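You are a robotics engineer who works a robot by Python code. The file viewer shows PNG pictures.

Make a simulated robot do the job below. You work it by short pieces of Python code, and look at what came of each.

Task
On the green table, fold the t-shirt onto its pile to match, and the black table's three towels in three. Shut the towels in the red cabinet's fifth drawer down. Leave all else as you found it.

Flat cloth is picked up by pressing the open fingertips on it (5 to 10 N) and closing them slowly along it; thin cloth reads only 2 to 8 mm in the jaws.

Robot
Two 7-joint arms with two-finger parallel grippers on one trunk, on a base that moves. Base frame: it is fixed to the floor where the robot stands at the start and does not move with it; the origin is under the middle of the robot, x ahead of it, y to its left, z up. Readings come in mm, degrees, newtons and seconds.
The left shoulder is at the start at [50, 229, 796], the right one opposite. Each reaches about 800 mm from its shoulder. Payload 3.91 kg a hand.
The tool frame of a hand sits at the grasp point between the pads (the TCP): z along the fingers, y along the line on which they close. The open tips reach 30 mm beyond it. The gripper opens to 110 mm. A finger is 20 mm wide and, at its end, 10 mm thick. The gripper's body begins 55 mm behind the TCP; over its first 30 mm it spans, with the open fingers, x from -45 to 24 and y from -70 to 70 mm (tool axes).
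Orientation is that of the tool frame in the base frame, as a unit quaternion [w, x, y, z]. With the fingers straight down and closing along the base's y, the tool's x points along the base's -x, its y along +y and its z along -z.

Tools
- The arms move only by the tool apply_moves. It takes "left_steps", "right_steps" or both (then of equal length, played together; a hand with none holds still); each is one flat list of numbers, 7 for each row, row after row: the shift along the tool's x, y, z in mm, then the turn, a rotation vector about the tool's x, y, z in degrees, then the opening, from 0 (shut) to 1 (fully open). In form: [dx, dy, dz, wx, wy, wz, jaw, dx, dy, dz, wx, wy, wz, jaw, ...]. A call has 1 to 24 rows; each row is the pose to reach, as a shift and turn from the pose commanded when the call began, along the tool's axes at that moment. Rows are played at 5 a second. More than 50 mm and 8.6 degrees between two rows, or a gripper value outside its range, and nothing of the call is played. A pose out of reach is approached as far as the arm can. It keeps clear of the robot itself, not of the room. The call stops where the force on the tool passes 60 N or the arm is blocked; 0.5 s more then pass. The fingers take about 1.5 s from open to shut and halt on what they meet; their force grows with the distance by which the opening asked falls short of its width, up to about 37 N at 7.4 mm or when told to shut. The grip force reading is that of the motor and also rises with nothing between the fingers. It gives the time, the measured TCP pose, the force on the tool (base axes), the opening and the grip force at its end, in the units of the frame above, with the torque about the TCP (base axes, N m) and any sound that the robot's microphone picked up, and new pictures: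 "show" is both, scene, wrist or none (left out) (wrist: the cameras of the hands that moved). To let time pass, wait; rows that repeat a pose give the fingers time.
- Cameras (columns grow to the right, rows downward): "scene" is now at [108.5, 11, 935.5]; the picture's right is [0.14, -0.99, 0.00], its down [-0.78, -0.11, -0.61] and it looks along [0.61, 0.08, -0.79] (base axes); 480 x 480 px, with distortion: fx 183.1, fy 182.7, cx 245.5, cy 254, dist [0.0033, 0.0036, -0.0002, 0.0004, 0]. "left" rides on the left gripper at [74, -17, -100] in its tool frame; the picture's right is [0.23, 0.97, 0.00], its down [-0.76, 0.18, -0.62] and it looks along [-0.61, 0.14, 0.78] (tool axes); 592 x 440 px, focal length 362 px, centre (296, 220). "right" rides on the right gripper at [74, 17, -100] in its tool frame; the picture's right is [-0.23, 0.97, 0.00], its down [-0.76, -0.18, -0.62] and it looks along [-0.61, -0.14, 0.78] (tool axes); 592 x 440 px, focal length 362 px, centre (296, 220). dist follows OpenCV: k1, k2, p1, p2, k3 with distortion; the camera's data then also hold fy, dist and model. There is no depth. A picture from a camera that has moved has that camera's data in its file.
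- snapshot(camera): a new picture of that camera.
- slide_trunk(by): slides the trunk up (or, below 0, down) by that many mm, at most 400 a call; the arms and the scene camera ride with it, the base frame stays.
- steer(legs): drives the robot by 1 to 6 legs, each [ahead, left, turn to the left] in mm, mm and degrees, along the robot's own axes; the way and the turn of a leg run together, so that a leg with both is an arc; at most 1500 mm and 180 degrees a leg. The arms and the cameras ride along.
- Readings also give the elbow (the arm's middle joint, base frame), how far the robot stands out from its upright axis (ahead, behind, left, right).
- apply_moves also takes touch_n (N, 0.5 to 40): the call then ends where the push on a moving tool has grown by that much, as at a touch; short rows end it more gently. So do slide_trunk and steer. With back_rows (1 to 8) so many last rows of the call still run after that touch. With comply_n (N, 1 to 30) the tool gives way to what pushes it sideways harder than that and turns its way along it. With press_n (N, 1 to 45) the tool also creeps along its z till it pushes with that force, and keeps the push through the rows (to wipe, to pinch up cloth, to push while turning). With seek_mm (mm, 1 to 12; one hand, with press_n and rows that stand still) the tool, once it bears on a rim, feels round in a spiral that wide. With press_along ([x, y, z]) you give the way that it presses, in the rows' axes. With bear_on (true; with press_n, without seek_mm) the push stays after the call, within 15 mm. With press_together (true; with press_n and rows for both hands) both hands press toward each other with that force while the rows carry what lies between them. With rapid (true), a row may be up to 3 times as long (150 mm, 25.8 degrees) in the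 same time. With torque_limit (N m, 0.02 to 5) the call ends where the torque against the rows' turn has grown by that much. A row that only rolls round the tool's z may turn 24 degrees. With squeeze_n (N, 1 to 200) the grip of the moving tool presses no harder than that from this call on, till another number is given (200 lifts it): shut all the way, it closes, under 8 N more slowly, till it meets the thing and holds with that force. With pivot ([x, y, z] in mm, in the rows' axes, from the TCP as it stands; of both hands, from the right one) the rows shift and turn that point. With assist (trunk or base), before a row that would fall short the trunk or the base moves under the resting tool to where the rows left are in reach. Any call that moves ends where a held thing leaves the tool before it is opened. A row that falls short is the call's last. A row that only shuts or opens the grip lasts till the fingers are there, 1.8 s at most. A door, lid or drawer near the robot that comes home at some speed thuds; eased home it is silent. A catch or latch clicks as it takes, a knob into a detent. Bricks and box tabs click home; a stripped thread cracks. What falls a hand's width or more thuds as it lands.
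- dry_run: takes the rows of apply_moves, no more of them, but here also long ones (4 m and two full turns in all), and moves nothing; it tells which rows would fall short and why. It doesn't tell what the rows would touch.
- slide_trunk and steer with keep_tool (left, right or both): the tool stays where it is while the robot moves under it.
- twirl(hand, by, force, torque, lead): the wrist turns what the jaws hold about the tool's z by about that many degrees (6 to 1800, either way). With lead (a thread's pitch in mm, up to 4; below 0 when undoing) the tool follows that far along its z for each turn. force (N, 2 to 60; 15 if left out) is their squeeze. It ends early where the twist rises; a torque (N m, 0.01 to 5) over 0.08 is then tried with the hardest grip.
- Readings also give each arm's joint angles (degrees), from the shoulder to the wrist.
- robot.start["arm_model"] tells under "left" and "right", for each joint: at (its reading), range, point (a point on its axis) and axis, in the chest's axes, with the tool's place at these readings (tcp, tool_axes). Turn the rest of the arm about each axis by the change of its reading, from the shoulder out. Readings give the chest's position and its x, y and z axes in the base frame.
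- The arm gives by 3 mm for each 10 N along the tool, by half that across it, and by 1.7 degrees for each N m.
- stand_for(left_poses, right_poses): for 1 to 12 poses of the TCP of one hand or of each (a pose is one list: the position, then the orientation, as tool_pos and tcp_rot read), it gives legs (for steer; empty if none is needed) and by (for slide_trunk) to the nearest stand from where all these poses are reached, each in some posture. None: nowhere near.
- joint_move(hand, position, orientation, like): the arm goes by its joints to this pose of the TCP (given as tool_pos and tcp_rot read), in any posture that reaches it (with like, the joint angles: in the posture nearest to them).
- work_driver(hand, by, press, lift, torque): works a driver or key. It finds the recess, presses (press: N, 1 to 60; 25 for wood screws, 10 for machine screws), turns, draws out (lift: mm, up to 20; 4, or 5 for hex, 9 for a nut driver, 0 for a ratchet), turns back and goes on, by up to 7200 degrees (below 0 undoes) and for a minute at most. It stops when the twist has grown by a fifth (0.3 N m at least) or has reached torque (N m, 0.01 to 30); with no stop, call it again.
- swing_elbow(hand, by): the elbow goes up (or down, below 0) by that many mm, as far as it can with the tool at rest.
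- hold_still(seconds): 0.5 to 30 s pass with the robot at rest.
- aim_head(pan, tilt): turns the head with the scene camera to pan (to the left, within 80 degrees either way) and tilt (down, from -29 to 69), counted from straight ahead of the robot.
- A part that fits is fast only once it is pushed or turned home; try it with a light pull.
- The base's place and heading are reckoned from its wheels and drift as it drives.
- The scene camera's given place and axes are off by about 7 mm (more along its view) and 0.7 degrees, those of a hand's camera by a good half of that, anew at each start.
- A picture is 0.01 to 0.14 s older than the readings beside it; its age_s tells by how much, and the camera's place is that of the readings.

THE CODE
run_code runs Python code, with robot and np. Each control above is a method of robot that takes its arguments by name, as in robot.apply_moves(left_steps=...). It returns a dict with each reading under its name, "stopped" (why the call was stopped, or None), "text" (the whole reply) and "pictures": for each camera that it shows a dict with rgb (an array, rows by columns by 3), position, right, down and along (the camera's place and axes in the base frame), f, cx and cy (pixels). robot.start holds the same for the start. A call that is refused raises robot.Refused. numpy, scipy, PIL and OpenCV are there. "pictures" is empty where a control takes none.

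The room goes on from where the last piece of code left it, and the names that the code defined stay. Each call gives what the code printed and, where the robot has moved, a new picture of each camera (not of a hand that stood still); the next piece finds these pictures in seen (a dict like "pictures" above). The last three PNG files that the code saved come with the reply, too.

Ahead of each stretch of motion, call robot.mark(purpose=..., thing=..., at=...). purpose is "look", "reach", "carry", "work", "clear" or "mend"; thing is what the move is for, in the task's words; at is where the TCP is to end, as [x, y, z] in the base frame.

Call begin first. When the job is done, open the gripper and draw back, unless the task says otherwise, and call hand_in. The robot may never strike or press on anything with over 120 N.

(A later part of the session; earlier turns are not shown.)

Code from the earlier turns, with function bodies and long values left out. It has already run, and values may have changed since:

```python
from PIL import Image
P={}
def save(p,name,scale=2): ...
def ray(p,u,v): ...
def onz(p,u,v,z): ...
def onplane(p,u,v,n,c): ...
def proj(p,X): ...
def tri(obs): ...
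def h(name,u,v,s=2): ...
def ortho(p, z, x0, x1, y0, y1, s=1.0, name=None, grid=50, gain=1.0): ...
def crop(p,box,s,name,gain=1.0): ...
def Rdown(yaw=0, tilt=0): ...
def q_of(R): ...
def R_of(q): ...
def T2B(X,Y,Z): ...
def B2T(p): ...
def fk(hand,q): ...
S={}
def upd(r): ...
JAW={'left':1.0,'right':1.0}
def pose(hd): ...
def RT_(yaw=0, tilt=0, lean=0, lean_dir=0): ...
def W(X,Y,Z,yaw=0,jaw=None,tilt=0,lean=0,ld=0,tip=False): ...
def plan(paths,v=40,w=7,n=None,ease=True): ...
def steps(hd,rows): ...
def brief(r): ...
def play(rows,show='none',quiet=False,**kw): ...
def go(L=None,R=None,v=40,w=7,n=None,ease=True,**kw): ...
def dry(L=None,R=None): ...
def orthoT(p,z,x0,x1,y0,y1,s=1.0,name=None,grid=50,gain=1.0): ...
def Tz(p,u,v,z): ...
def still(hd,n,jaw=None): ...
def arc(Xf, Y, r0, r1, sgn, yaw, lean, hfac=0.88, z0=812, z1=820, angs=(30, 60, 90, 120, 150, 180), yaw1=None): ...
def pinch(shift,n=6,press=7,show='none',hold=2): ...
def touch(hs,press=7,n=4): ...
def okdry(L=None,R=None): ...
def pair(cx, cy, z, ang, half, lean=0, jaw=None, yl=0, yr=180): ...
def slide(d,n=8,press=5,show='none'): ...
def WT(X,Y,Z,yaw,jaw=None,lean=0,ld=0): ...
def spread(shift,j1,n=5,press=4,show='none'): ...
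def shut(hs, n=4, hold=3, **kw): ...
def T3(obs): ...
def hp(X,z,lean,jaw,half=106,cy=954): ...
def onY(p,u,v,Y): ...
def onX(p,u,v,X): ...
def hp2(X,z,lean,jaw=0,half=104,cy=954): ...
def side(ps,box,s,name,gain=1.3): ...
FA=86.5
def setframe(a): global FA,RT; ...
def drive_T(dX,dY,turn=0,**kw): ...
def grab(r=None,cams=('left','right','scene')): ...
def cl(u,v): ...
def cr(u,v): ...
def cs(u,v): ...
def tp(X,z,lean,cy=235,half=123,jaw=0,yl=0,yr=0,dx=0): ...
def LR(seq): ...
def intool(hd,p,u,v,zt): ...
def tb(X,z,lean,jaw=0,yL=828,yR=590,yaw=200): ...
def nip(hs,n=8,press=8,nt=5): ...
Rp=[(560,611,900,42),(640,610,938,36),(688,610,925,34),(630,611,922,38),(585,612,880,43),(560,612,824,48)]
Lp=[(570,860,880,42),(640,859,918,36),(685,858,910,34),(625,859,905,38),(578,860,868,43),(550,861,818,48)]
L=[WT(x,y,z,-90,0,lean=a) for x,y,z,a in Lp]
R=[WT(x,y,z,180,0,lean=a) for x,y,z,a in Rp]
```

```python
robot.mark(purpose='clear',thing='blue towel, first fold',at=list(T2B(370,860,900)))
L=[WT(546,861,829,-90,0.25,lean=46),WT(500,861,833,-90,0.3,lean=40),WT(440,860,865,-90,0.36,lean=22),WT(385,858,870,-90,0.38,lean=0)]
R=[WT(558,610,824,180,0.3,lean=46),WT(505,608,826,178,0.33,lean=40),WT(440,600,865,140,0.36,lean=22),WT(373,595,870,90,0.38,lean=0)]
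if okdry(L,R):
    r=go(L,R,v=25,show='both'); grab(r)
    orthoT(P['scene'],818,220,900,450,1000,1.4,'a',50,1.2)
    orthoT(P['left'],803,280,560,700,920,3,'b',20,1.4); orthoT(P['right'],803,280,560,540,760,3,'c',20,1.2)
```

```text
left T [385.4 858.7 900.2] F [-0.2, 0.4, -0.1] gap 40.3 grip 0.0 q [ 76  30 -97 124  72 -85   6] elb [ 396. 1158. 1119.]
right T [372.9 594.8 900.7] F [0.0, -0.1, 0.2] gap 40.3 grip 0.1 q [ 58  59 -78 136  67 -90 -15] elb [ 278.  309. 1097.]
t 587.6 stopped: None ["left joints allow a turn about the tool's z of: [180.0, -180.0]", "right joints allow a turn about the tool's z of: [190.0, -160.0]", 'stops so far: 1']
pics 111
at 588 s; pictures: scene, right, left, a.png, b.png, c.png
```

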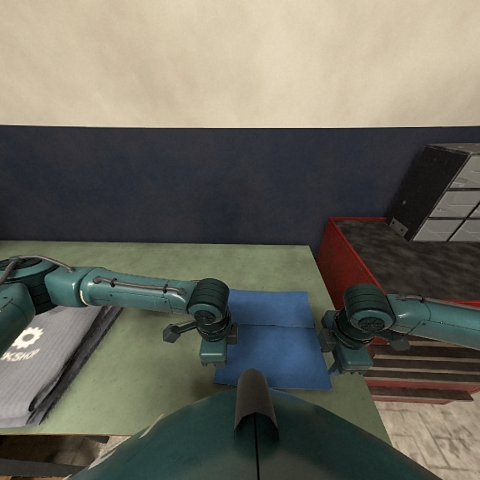

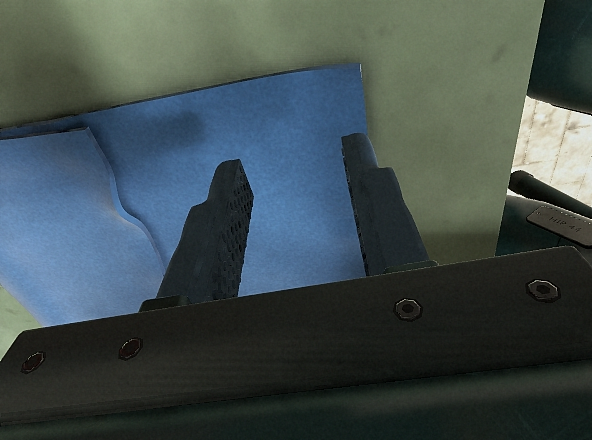

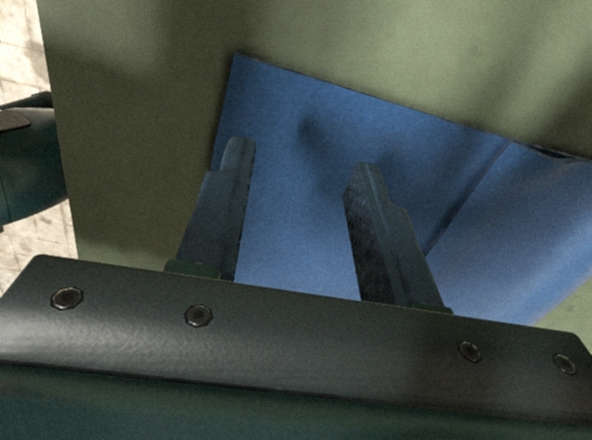

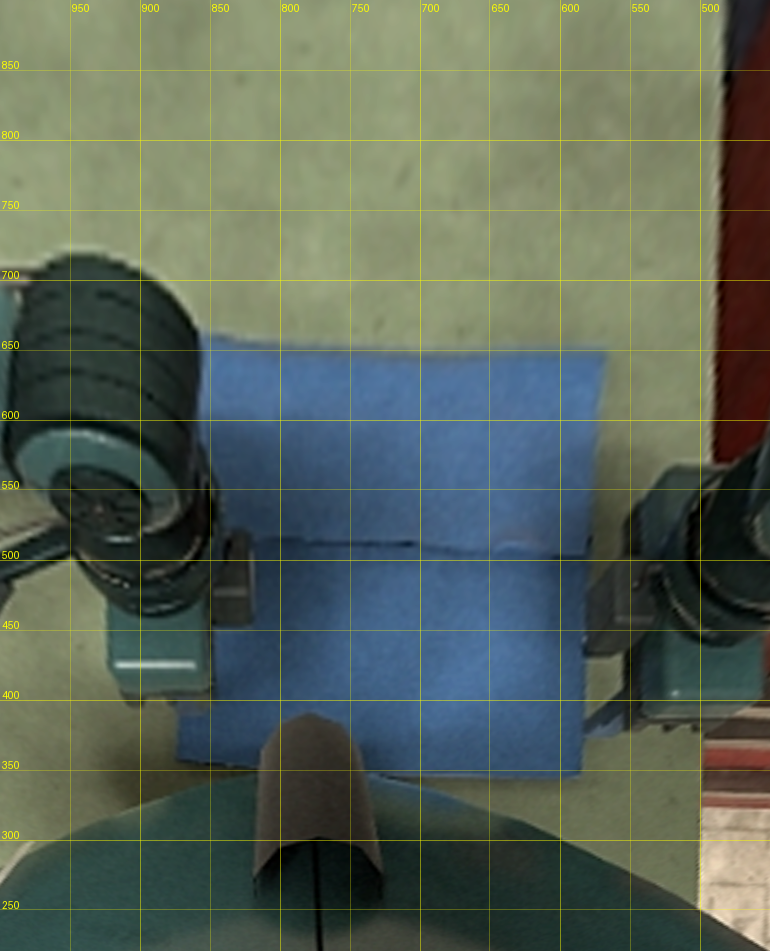

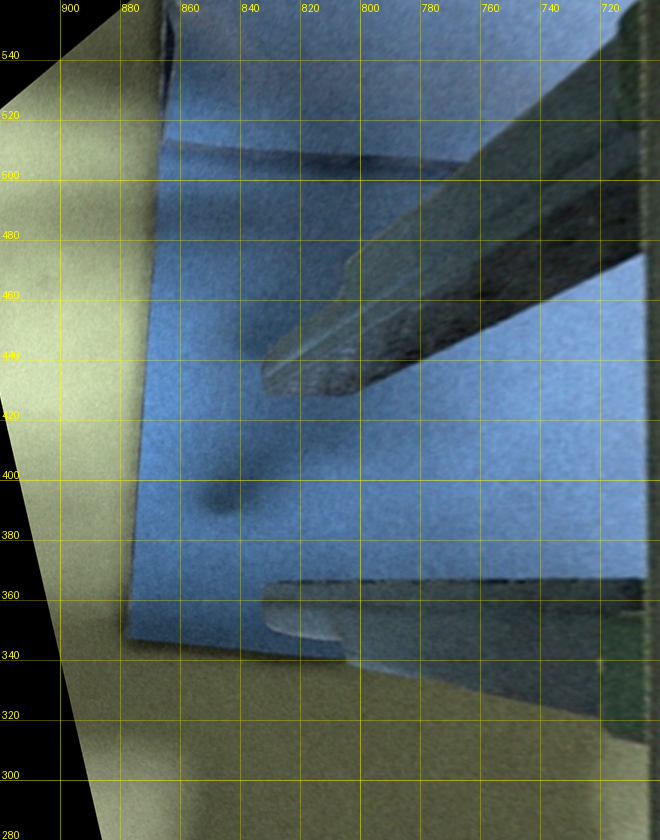

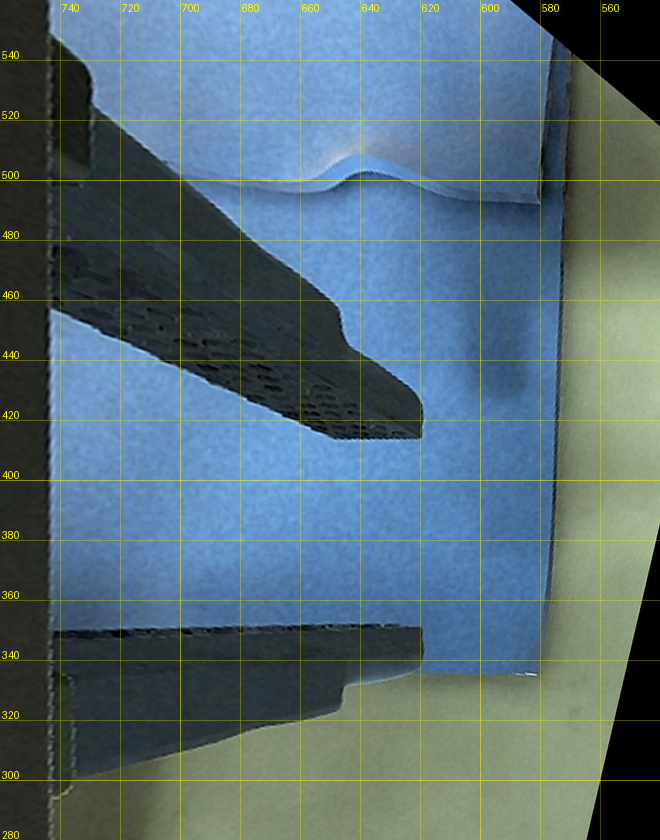

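```python
def nip2(shift,n=8,press=8,nt=5,**kw):
    # press, then close while the hands shift by (dX,dY), so that one finger stays put
    hs=list(shift); play({hd:still(hd,nt) for hd in hs},press_n=press,quiet=True,**kw)
    rows={}
    for hd,s in shift.items():
        p,R0=pose(hd); j0=JAW[hd]; d=T2B(s[0],s[1],0)
        js=list(np.linspace(j0,0.12,n+1)[1:])
        rows[hd]=[(p+d*(j0-j)/(j0-0.05),R0,j) for j in js]+[(p+d*0.93,R0,0.0),(p+d,R0,0.0),(p+d*1.04,R0,0.0)]
    r=play(rows,press_n=press,**kw)
    return all(S[hd+'_finger_gap']>1.2 for hd in hs)
robot.mark(purpose='reach',thing='blue towel, near corners',at=list(T2B(353,847,833)))
L=[WT(358,849,835,-15,0.38),WT(353,847,808,0,0.38)]
R=[WT(348,609,835,15,0.38),WT(344,611,808,0,0.38)]
if okdry(L,R):
    go(L,R,v=25); print(nip2({'left':(0,-16),'right':(0,16)}))
```

```text
left T [352.8 847.2 837.7] F [-0.1, 0.2, 0.0] gap 40.3 grip 0.1 q [ 59  27 -94 122  57 -90  96] elb [ 368. 1146. 1039.]
right T [344.  610.5 838.1] F [-0.1, 0.1, 0.4] gap 40.3 grip 0.0 q [ 40  54 -75 134  51 -90  76] elb [ 256.  324. 1041.]
t 590.9 stopped: None ["left joints allow a turn about the tool's z of: [290.0, -100.0]", "right joints allow a turn about the tool's z of: [120.0, -260.0]", 'stops so far: 1']
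left T [353.3 830.9 833.6] F [0.0, 2.8, 7.9] gap 5.7 grip 8.0 q [ 58  24 -94 120  56 -91  97] elb [ 372. 1130. 1033.]
right T [344.7 626.6 831.3] F [-1.0, -2.8, 8.3] gap 5.3 grip 8.2 q [ 40  51 -76 132  50 -91  78] elb [ 264.  337. 1029.]
t 594.6 stopped: None ["left joints allow a turn about the tool's z of: [290.0, -100.0]", "right joints allow a turn about the tool's z of: [120.0, -280.0]", 'stops so far: 1']
True
at 595 s; pictures: scene, right, left
```

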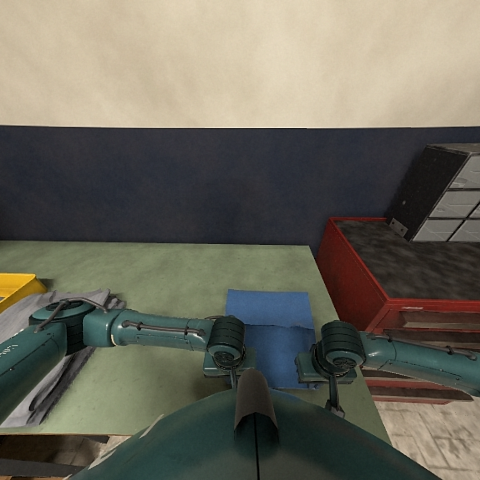

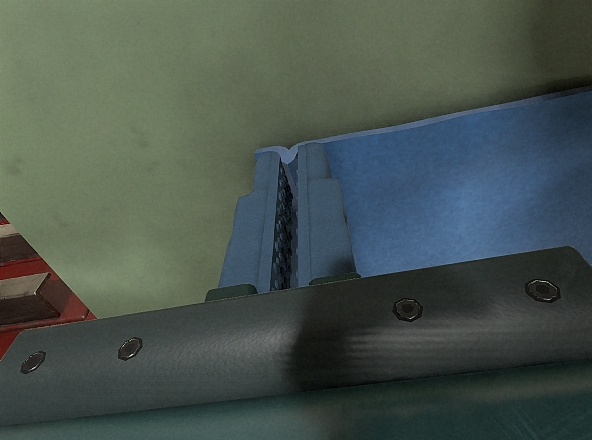

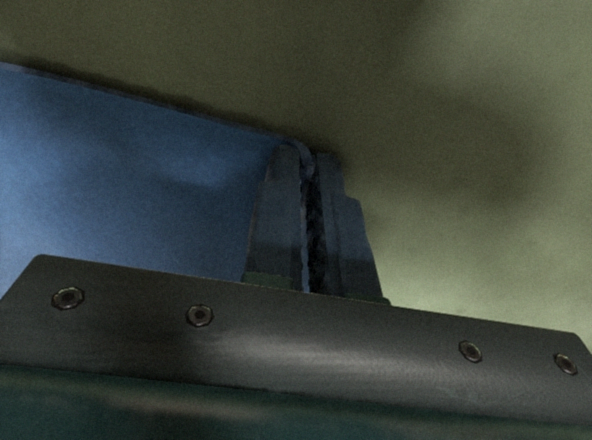

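```python
robot.mark(purpose='work',thing='blue towel, second fold',at=list(T2B(585,820,858)))
rel=[(-132,58,0),(-72,116,-3),(-5,130,-8),(32,108,-13),(60,65,-18),(76,28,-20)]
def fold2(XcL,XcR,yL,yR,sl):
    L=[WT(XcL+dx,yL+sl*(dx+147),800+dz,0,0,lean=a) for dx,dz,a in rel]
    R=[WT(XcR+dx,yR+sl*(dx+147),800+dz,0,0,lean=a) for dx,dz,a in rel]
    return L,R
L,R=fold2(499,484,830,628,-0.045)
if okdry(L,R):
    r=go(L,R,v=22,show='both'); grab(r)
    orthoT(P['scene'],825,300,800,450,1000,1.6,'a',50,1.2)
```

```text
left T [584.7 820.  851.6] F [-0.5, 0.5, 0.7] gap 5.3 grip 6.4 q [ 69   0 -79  42  82 -96  41] elb [ 416. 1003. 1082.]
right T [569.7 620.1 851.7] F [-0.5, 0.1, 0.8] gap 5.3 grip 7.4 q [ 66  25 -78  65  82 -98  38] elb [ 392.  451. 1077.]
t 598.6 stopped: None ["left joints allow a turn about the tool's z of: [210.0, -130.0]", "right joints allow a turn about the tool's z of: [130.0, -210.0]", 'stops so far: 1']
pics 112
at 599 s; pictures: scene, right, left, a.png
```

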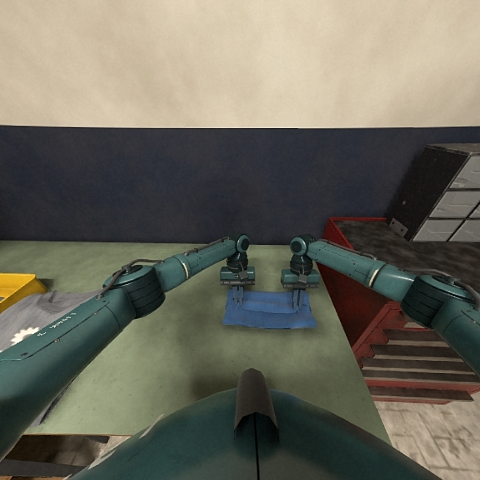

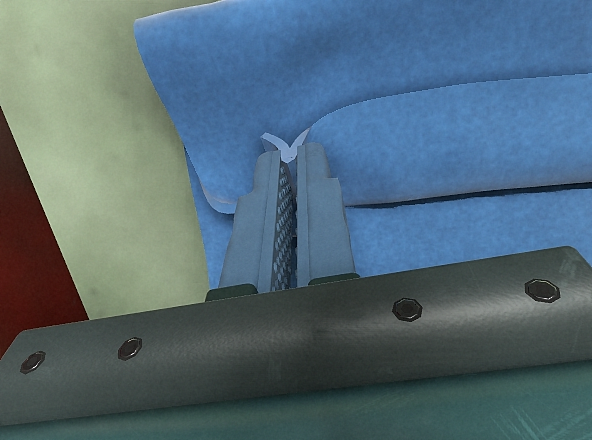

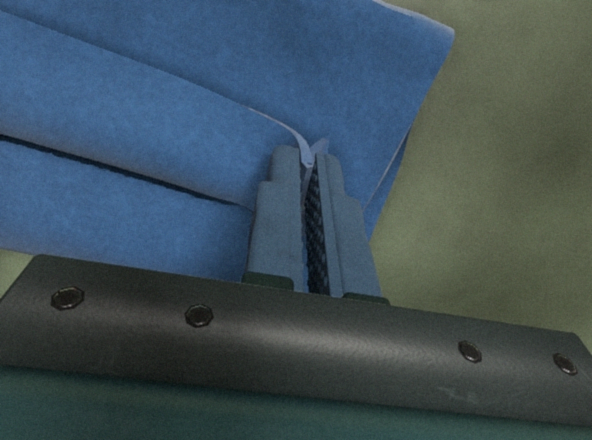

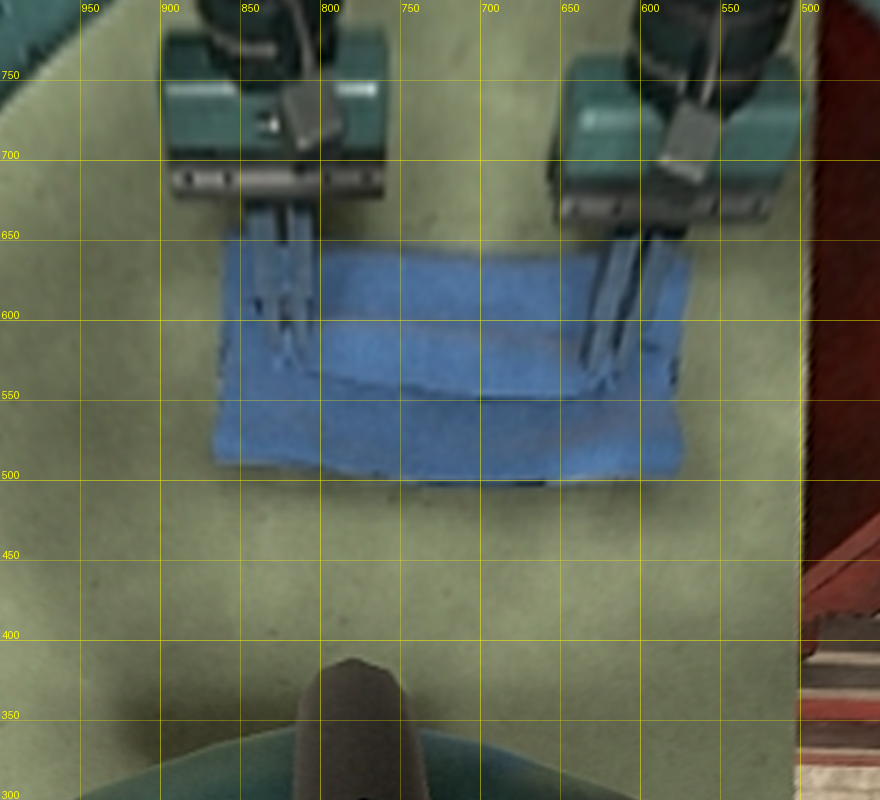

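```python
robot.mark(purpose='clear',thing='blue towel, folded',at=list(T2B(640,870,930)))
L=[WT(580,830,826,0,0.3,lean=-18),WT(630,832,826,0,0.33,lean=-8),WT(672,832,838,0,0.33,lean=3),WT(620,880,920,0,0.38,lean=3)]
R=[WT(565,608,826,0,0.3,lean=-18),WT(615,602,826,0,0.33,lean=-8),WT(657,600,838,0,0.33,lean=3),WT(605,620,920,0,0.38,lean=3)]
if okdry(L,R):
    r=go(L,R,v=25,show='both'); grab(r)
    orthoT(P['scene'],825,300,800,450,1000,1.6,'a',50,1.2)
```

```text
left T [618.9 880.1 950.5] F [-0.3, 0.2, -0.1] gap 40.3 grip 0.1 q [ 78  20 -80  75  75 -92  54] elb [ 417. 1110. 1129.]
right T [604.  618.6 950. ] F [0.2, -0.1, 0.1] gap 41.0 grip 0.1 q [ 74  34 -74  86  74 -93  49] elb [ 383.  406. 1118.]
t 601.5 stopped: None ["left joints allow a turn about the tool's z of: [220.0, -120.0]", "right joints allow a turn about the tool's z of: [130.0, -220.0]", 'stops so far: 1']
pics 113
at 601 s; pictures: scene, right, left, a.png
```

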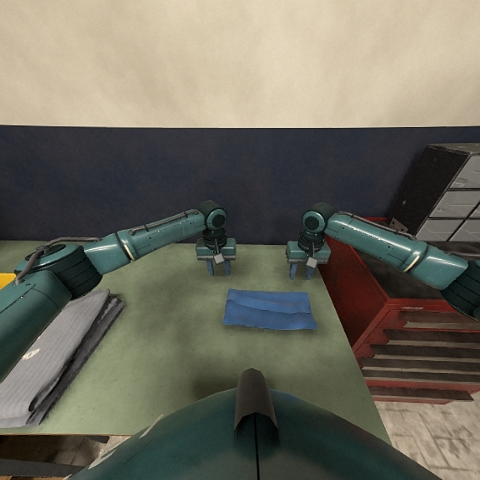

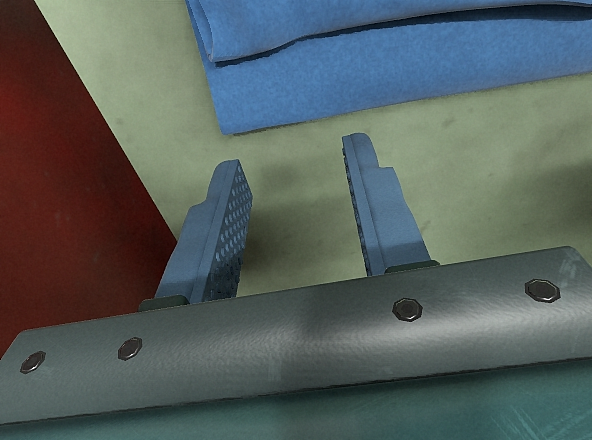

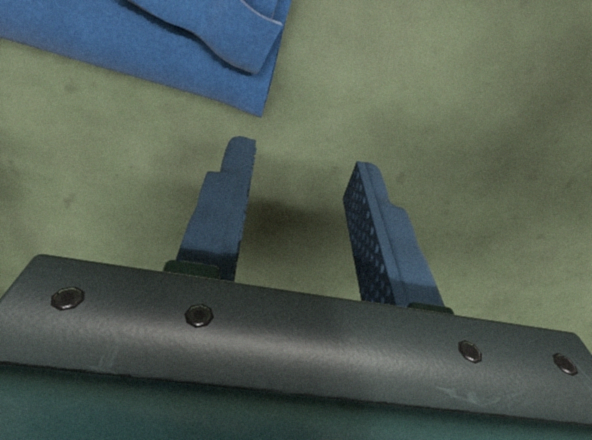

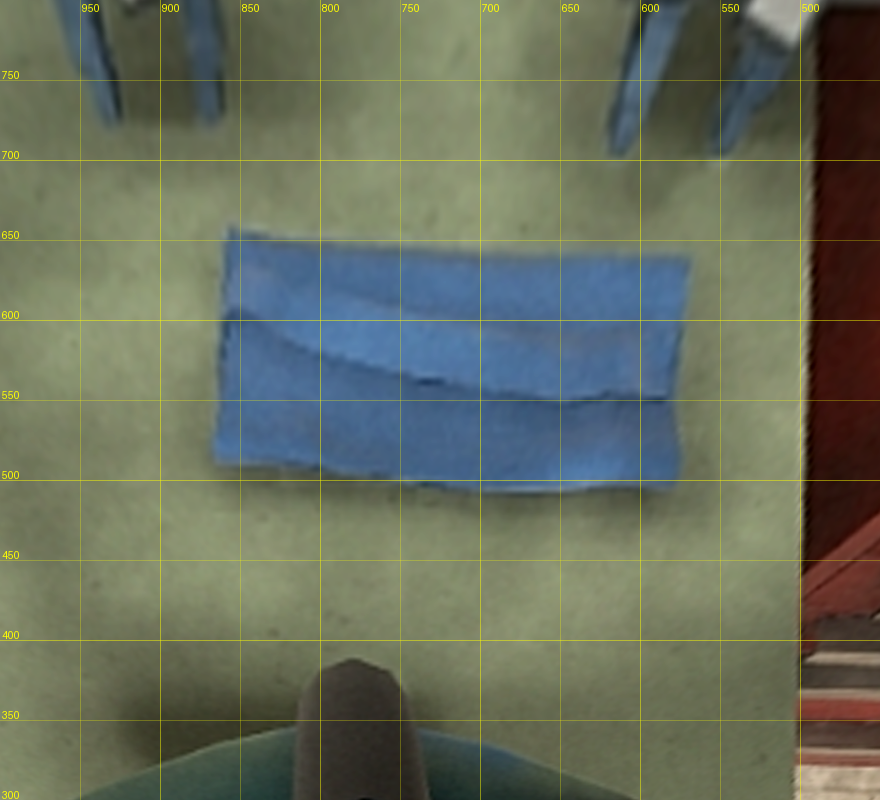

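```python
robot.mark(purpose='mend',thing='blue towel, comb the top flap flat',at=list(T2B(675,795,855)))
L=[WT(545,800,860,0,0.75,lean=-3),WT(538,797,815,0,0.75,lean=-5),WT(610,794,816,0,0.75,lean=-5),WT(680,792,826,0,0.75,lean=3),WT(650,830,915,0,0.6,lean=3)]
R=[WT(532,636,860,0,0.7,lean=-3),WT(525,638,815,0,0.7,lean=-5),WT(595,636,816,0,0.7,lean=-5),WT(668,634,826,0,0.7,lean=3),WT(635,620,915,0,0.6,lean=3)]
if okdry(L,R):
    r=go(L,R,v=22,show='both'); grab(r)
    orthoT(P['scene'],825,300,800,450,1000,1.6,'a',50,1.2)
```

```text
left T [649.2 829.7 944.8] F [-0.2, 0.3, 0.0] gap 66.5 grip 0.1 q [ 80   8 -82  59  76 -88  50] elb [ 431. 1046. 1136.]
right T [634.  620.8 945.2] F [0.0, -0.1, 0.1] gap 65.0 grip 0.1 q [ 76  30 -77  76  75 -91  44] elb [ 396.  426. 1124.]
t 606.3 stopped: None ["left joints allow a turn about the tool's z of: [220.0, -120.0]", "right joints allow a turn about the tool's z of: [130.0, -210.0]", 'stops so far: 1']
pics 114
at 606 s; pictures: scene, right, left, a.png
```

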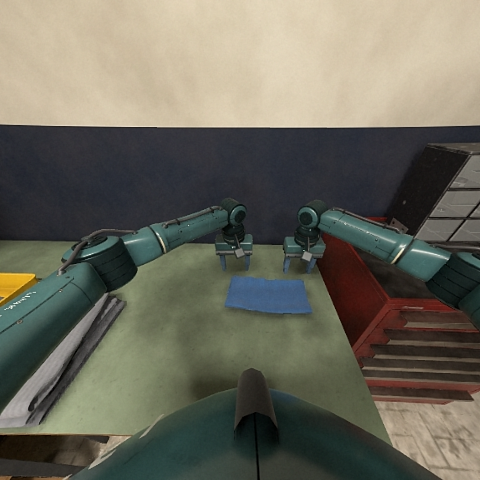

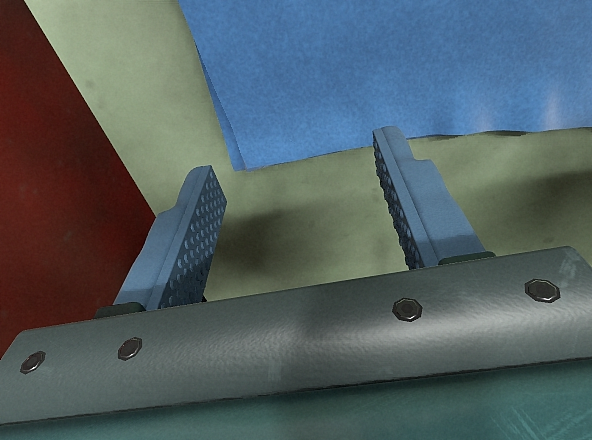

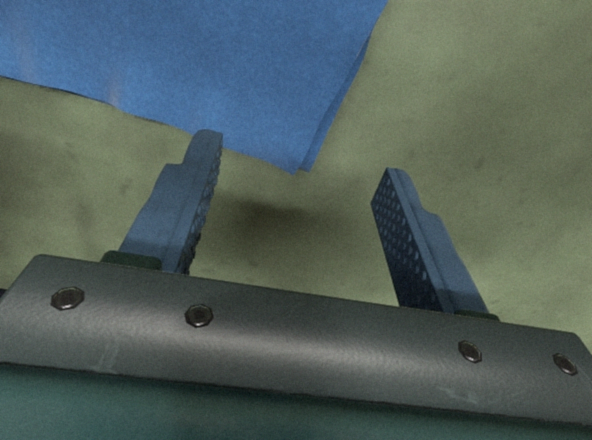

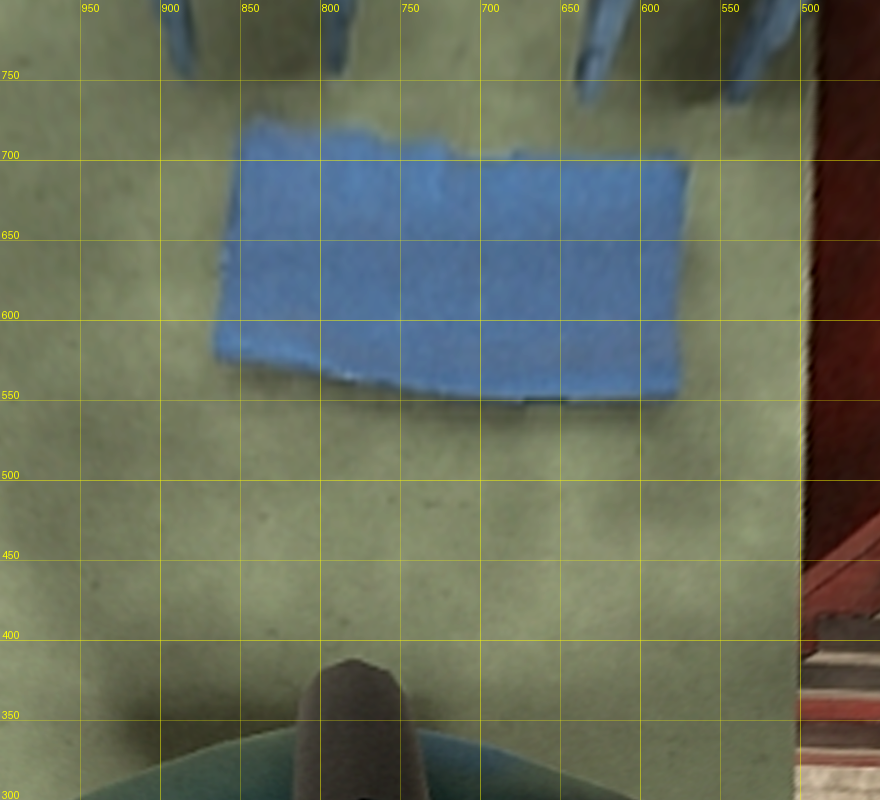

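```python
robot.mark(purpose='reach',thing='orange towel',at=list(T2B(-40,1680,1000)))
L=[WT(560,790,975,-90,0.38)]
R=[WT(560,500,1010,90,0.38)]
if okdry(L,R):
    go(L,R)
    r=drive_T(-150,400,90.3); grab()
    setframe(86.5)
    print(B2T(pose('left')[0]),B2T(pose('right')[0]))
    save(P['left'],'a',1.6); save(P['right'],'b',1.6); orthoT(P['scene'],830,1450,2000,-300,250,1.6,'c',50,1.1)
```

```text
left T [ 559.4  790.1 1004.2] F [-0.3, 0.3, -0.2] gap 43.7 grip 0.1 q [ 86  11 -83  81  84 -95 -21] elb [ 433. 1062. 1167.]
right T [ 559.7  500.  1039.6] F [0.1, -0.1, 0.0] gap 42.6 grip 0.1 q [  83   54  -73   95   87 -101  -50] elb [ 321.  324. 1170.]
t 609.8 stopped: None ["left joints allow a turn about the tool's z of: [150.0, -200.0]", "right joints allow a turn about the tool's z of: [220.0, -120.0]", 'stops so far: 1']
left T [ 562.5 1025.  1004.2] F [-0.5, 0.1, -0.1] gap 43.7 grip 0.1 q [ 86  11 -83  80  85 -95 -21] elb [ 359. 1246. 1167.]
right T [ 650.7  748.5 1039.4] F [-0.4, 0.1, 0.1] gap 42.6 grip 0.1 q [  83   54  -73   95   87 -101  -50] elb [ 477.  509. 1170.]
t 615.4 stopped: stopped in leg 1: the robot was blocked (the scanner: something stands in the base's way); the commanded pose is now the measured one ['stops so far: 2', "stopped in leg 1: the robot was blocked (the scanner: something stands in the base's way); the commanded pose is now the measured one"]
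base [ 100.3  881.8 1187.7] heading 17.6 [540.0, 300.0, 330.0, 540.0]
pics 115
[1025.  -562.5 1004.2] [ 748.5 -650.7 1039.4]
at 615 s; pictures: scene, right, left, a.png, b.png, c.png
```

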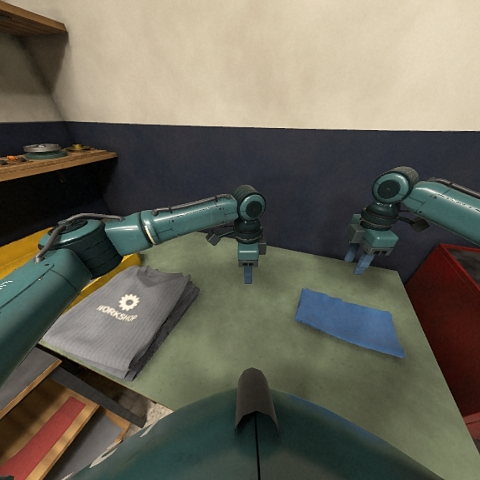

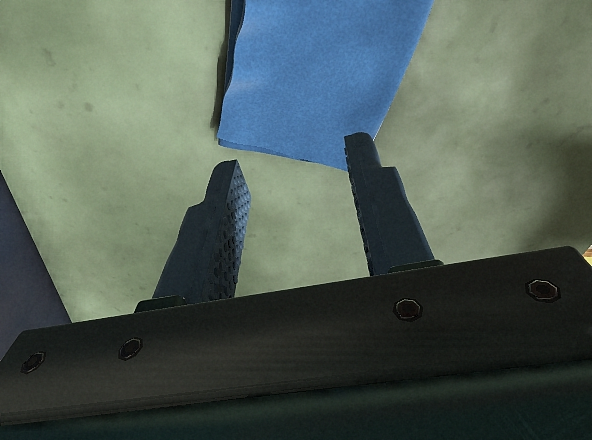

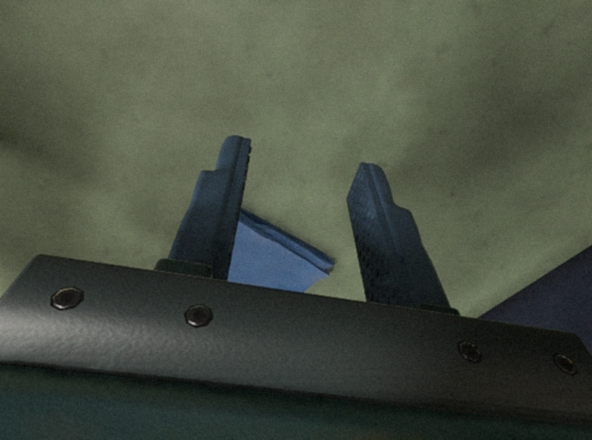

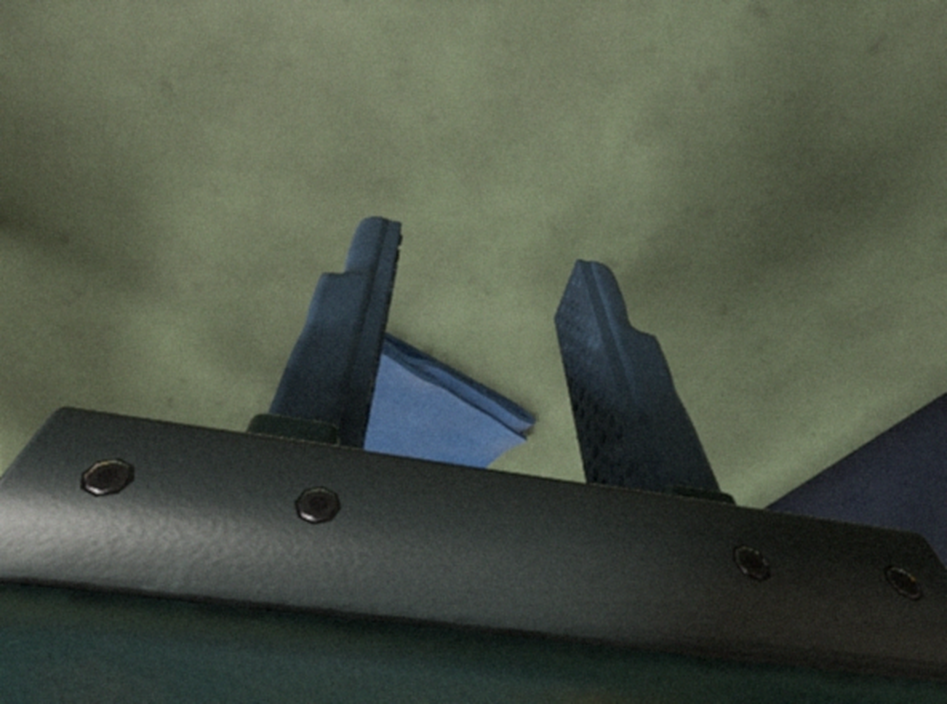

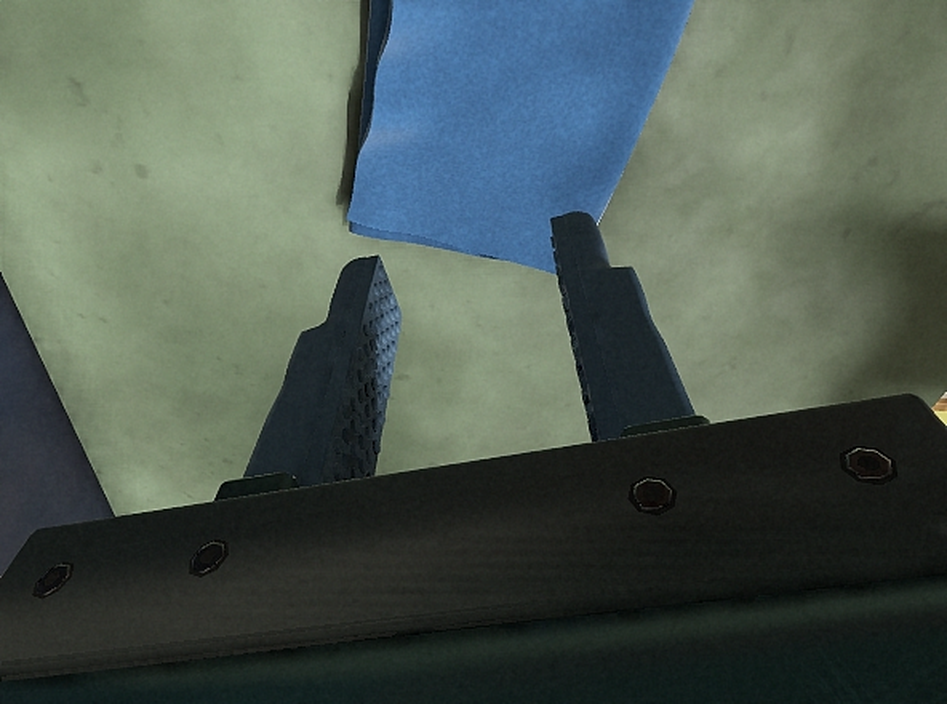

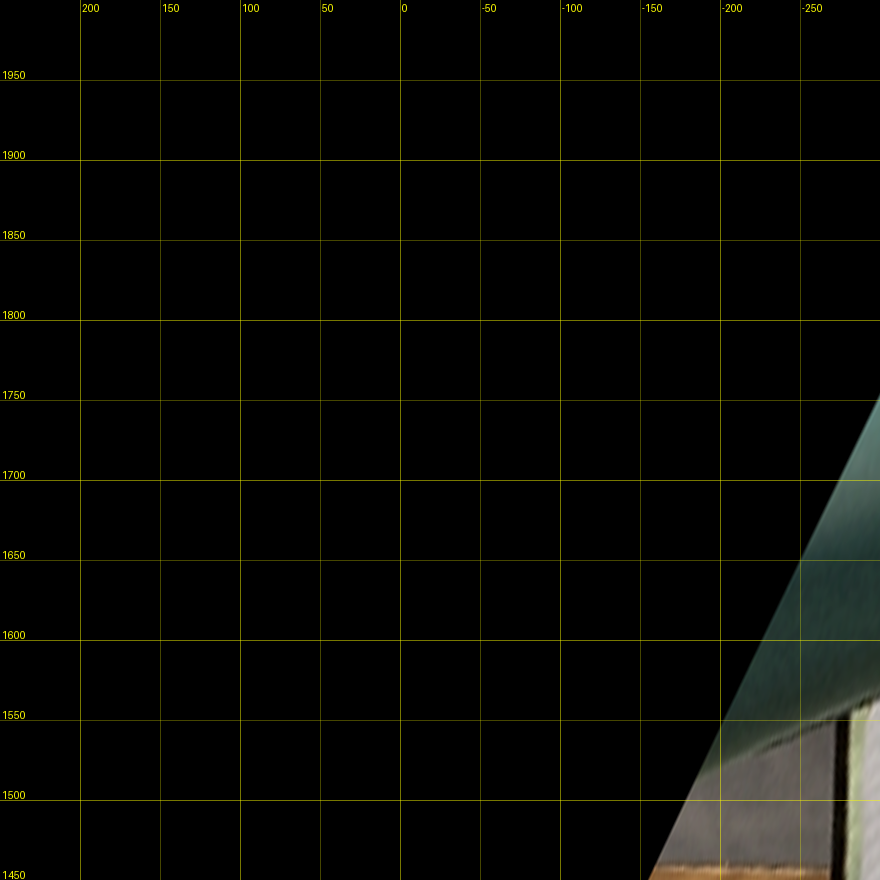

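```python
def route(pts,**kw):
    # pts: absolute (X,Y,heading) in the current frame
    c=B2T(list(S['robot x, y, heading'][:2])+[0]); x,y,hd0=c[0],c[1],S['robot x, y, heading'][2]-FA; legs=[]
    for X,Y,H in pts:
        turn=H-hd0; a=np.radians(hd0+turn/2); co,si=np.cos(a),np.sin(a)
        k=1.0 if abs(turn)<1 else (np.radians(turn)/2)/np.sin(np.radians(turn)/2)
        dX,dY=X-x,Y-y; legs.append([float((co*dX+si*dY)*k),float((-si*dX+co*dY)*k),float(turn)]); x,y,hd0=X,Y,H
    r=upd(robot.steer(legs=legs,**kw)); brief(r)
    print('base',B2T(list(S['robot x, y, heading'][:2])+[S['chest position'][2]]),'heading',S['robot x, y, heading'][2]-FA,S['stands out']); return r
setframe(-3.5)
r=route([(-110,940,25),(-75,1185,90)]); grab()
setframe(86.5)
print(B2T(pose('left')[0]),B2T(pose('right')[0]))
save(P['left'],'a',1.6); save(P['right'],'b',1.6); orthoT(P['scene'],830,1450,2000,-300,250,1.6,'c',50,1.1)
```

```text
left T [ -64.4 1666.4 1004.2] F [-0.3, -0.4, -0.1] gap 43.7 grip 0.1 q [ 86  11 -83  80  85 -95 -21] elb [-338. 1541. 1167.]
right T [ 225.9 1664.9 1039.4] F [-0.2, -0.1, 0.2] gap 42.6 grip 0.1 q [  83   54  -73   95   87 -101  -50] elb [ 400. 1426. 1170.]
t 620.1 stopped: None ['stops so far: 2']
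base [ -69.8 1189.9 1187.8] heading 89.7 [540.0, 300.0, 330.0, 540.0]
pics 116
[1666.4   64.4 1004.2] [1664.9 -225.9 1039.4]
at 620 s; pictures: scene, right, left, a.png, b.png, c.png
```

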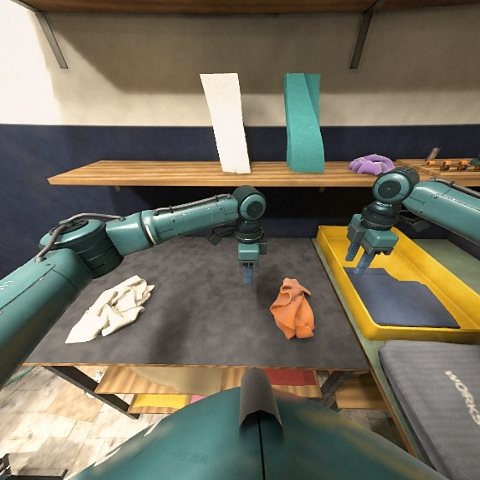

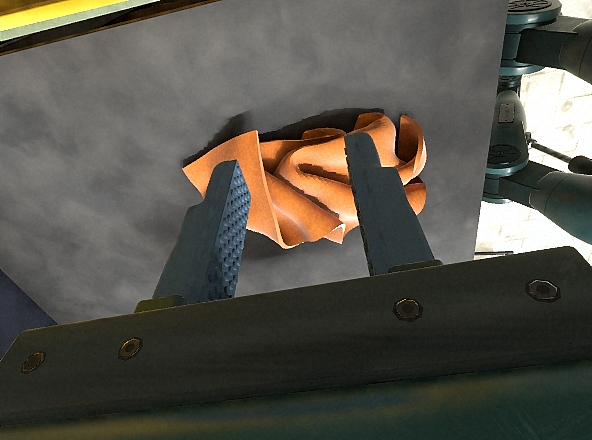

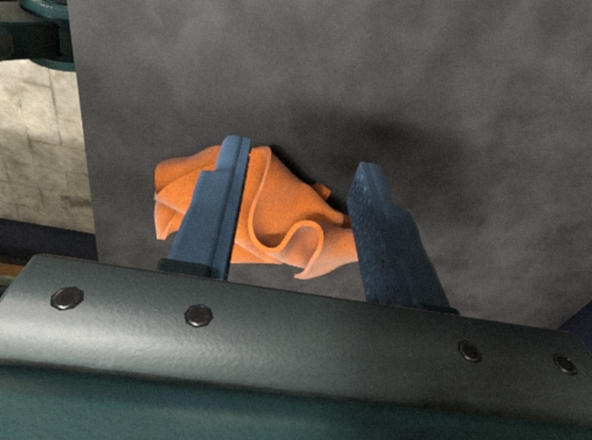

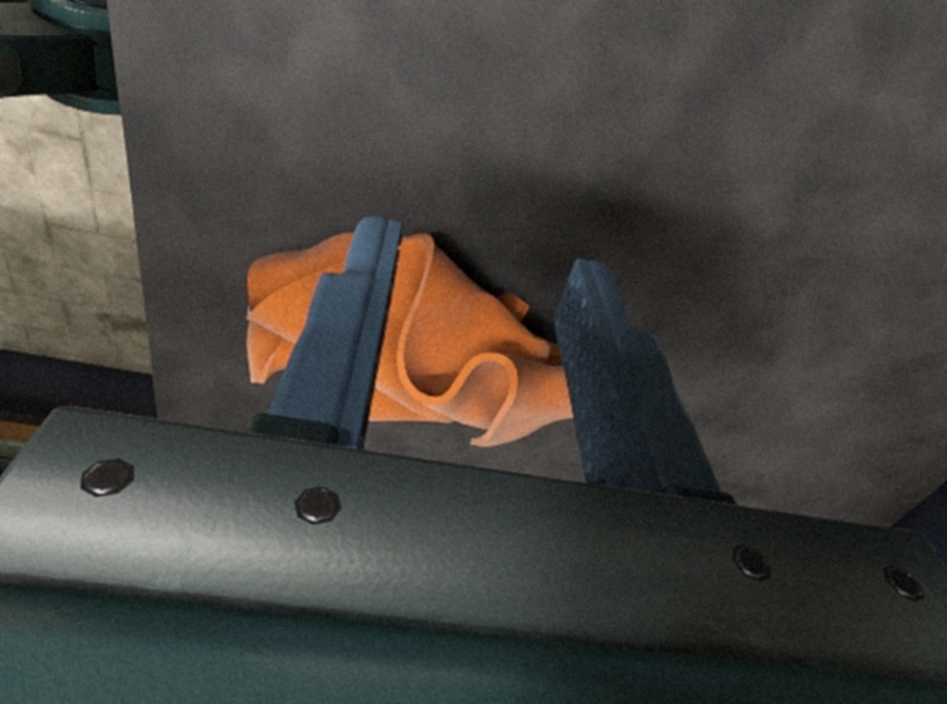

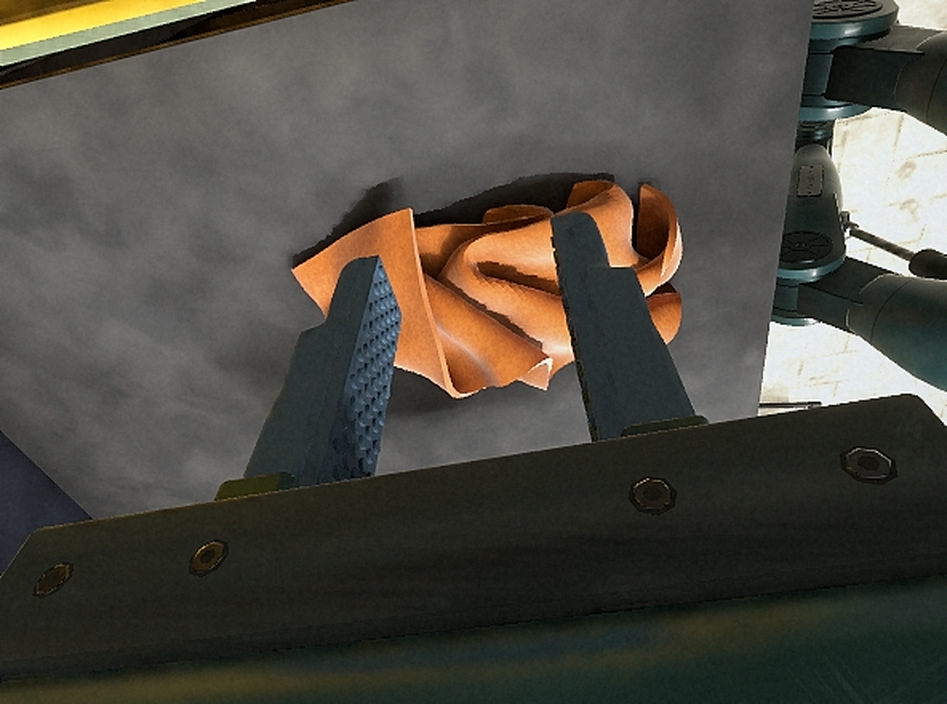

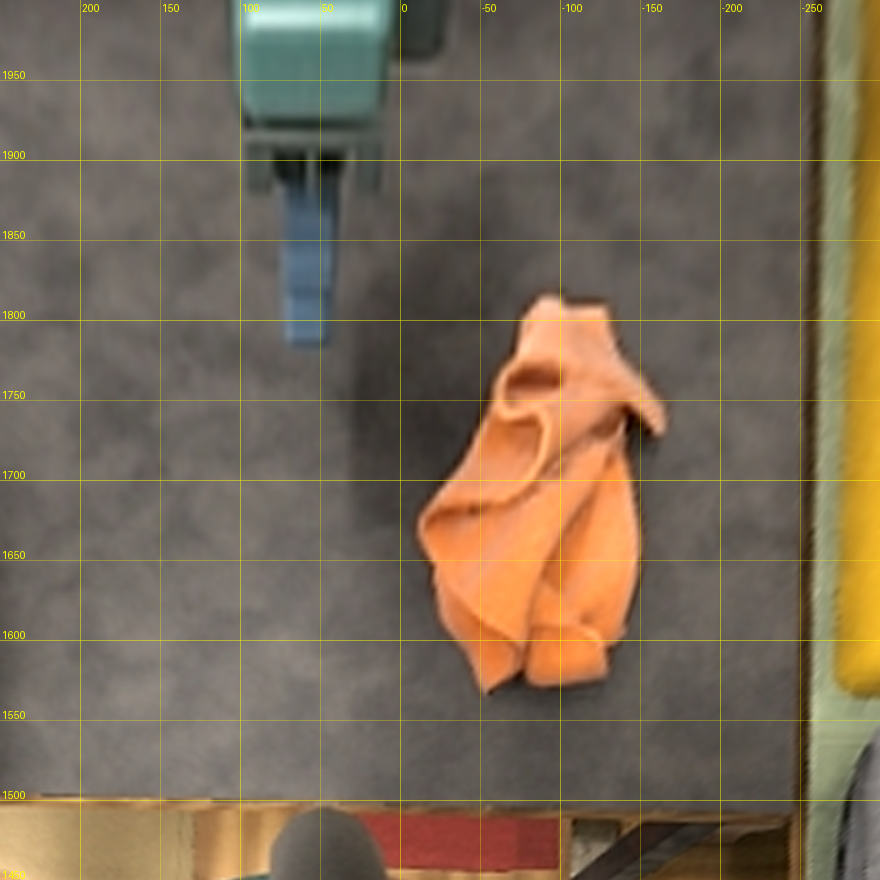

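```python
def montage(items,name,H=480):
    ims=[]
    for p,box,g in items:
        im=Image.fromarray(np.clip(p['rgb'].astype(float)*g,0,255).astype(np.uint8)).crop(box); s=H/im.height
        ims.append(im.resize((int(im.width*s),H),Image.BICUBIC))
    out=Image.new('RGB',(sum(i.width for i in ims),H)); x=0
    for im in ims: out.paste(im,(x,0)); x+=im.width
    out.save(name+'.png')
crop(P['right95'],(40,20,220,220),5,'a',1.1); crop(P['left116'],(140,130,370,290),4.5,'b',1.2); crop(P['right116'],(170,100,440,260),4,'c',1.1)
```

```text
at 620 s; pictures: a.png, b.png, c.png
```

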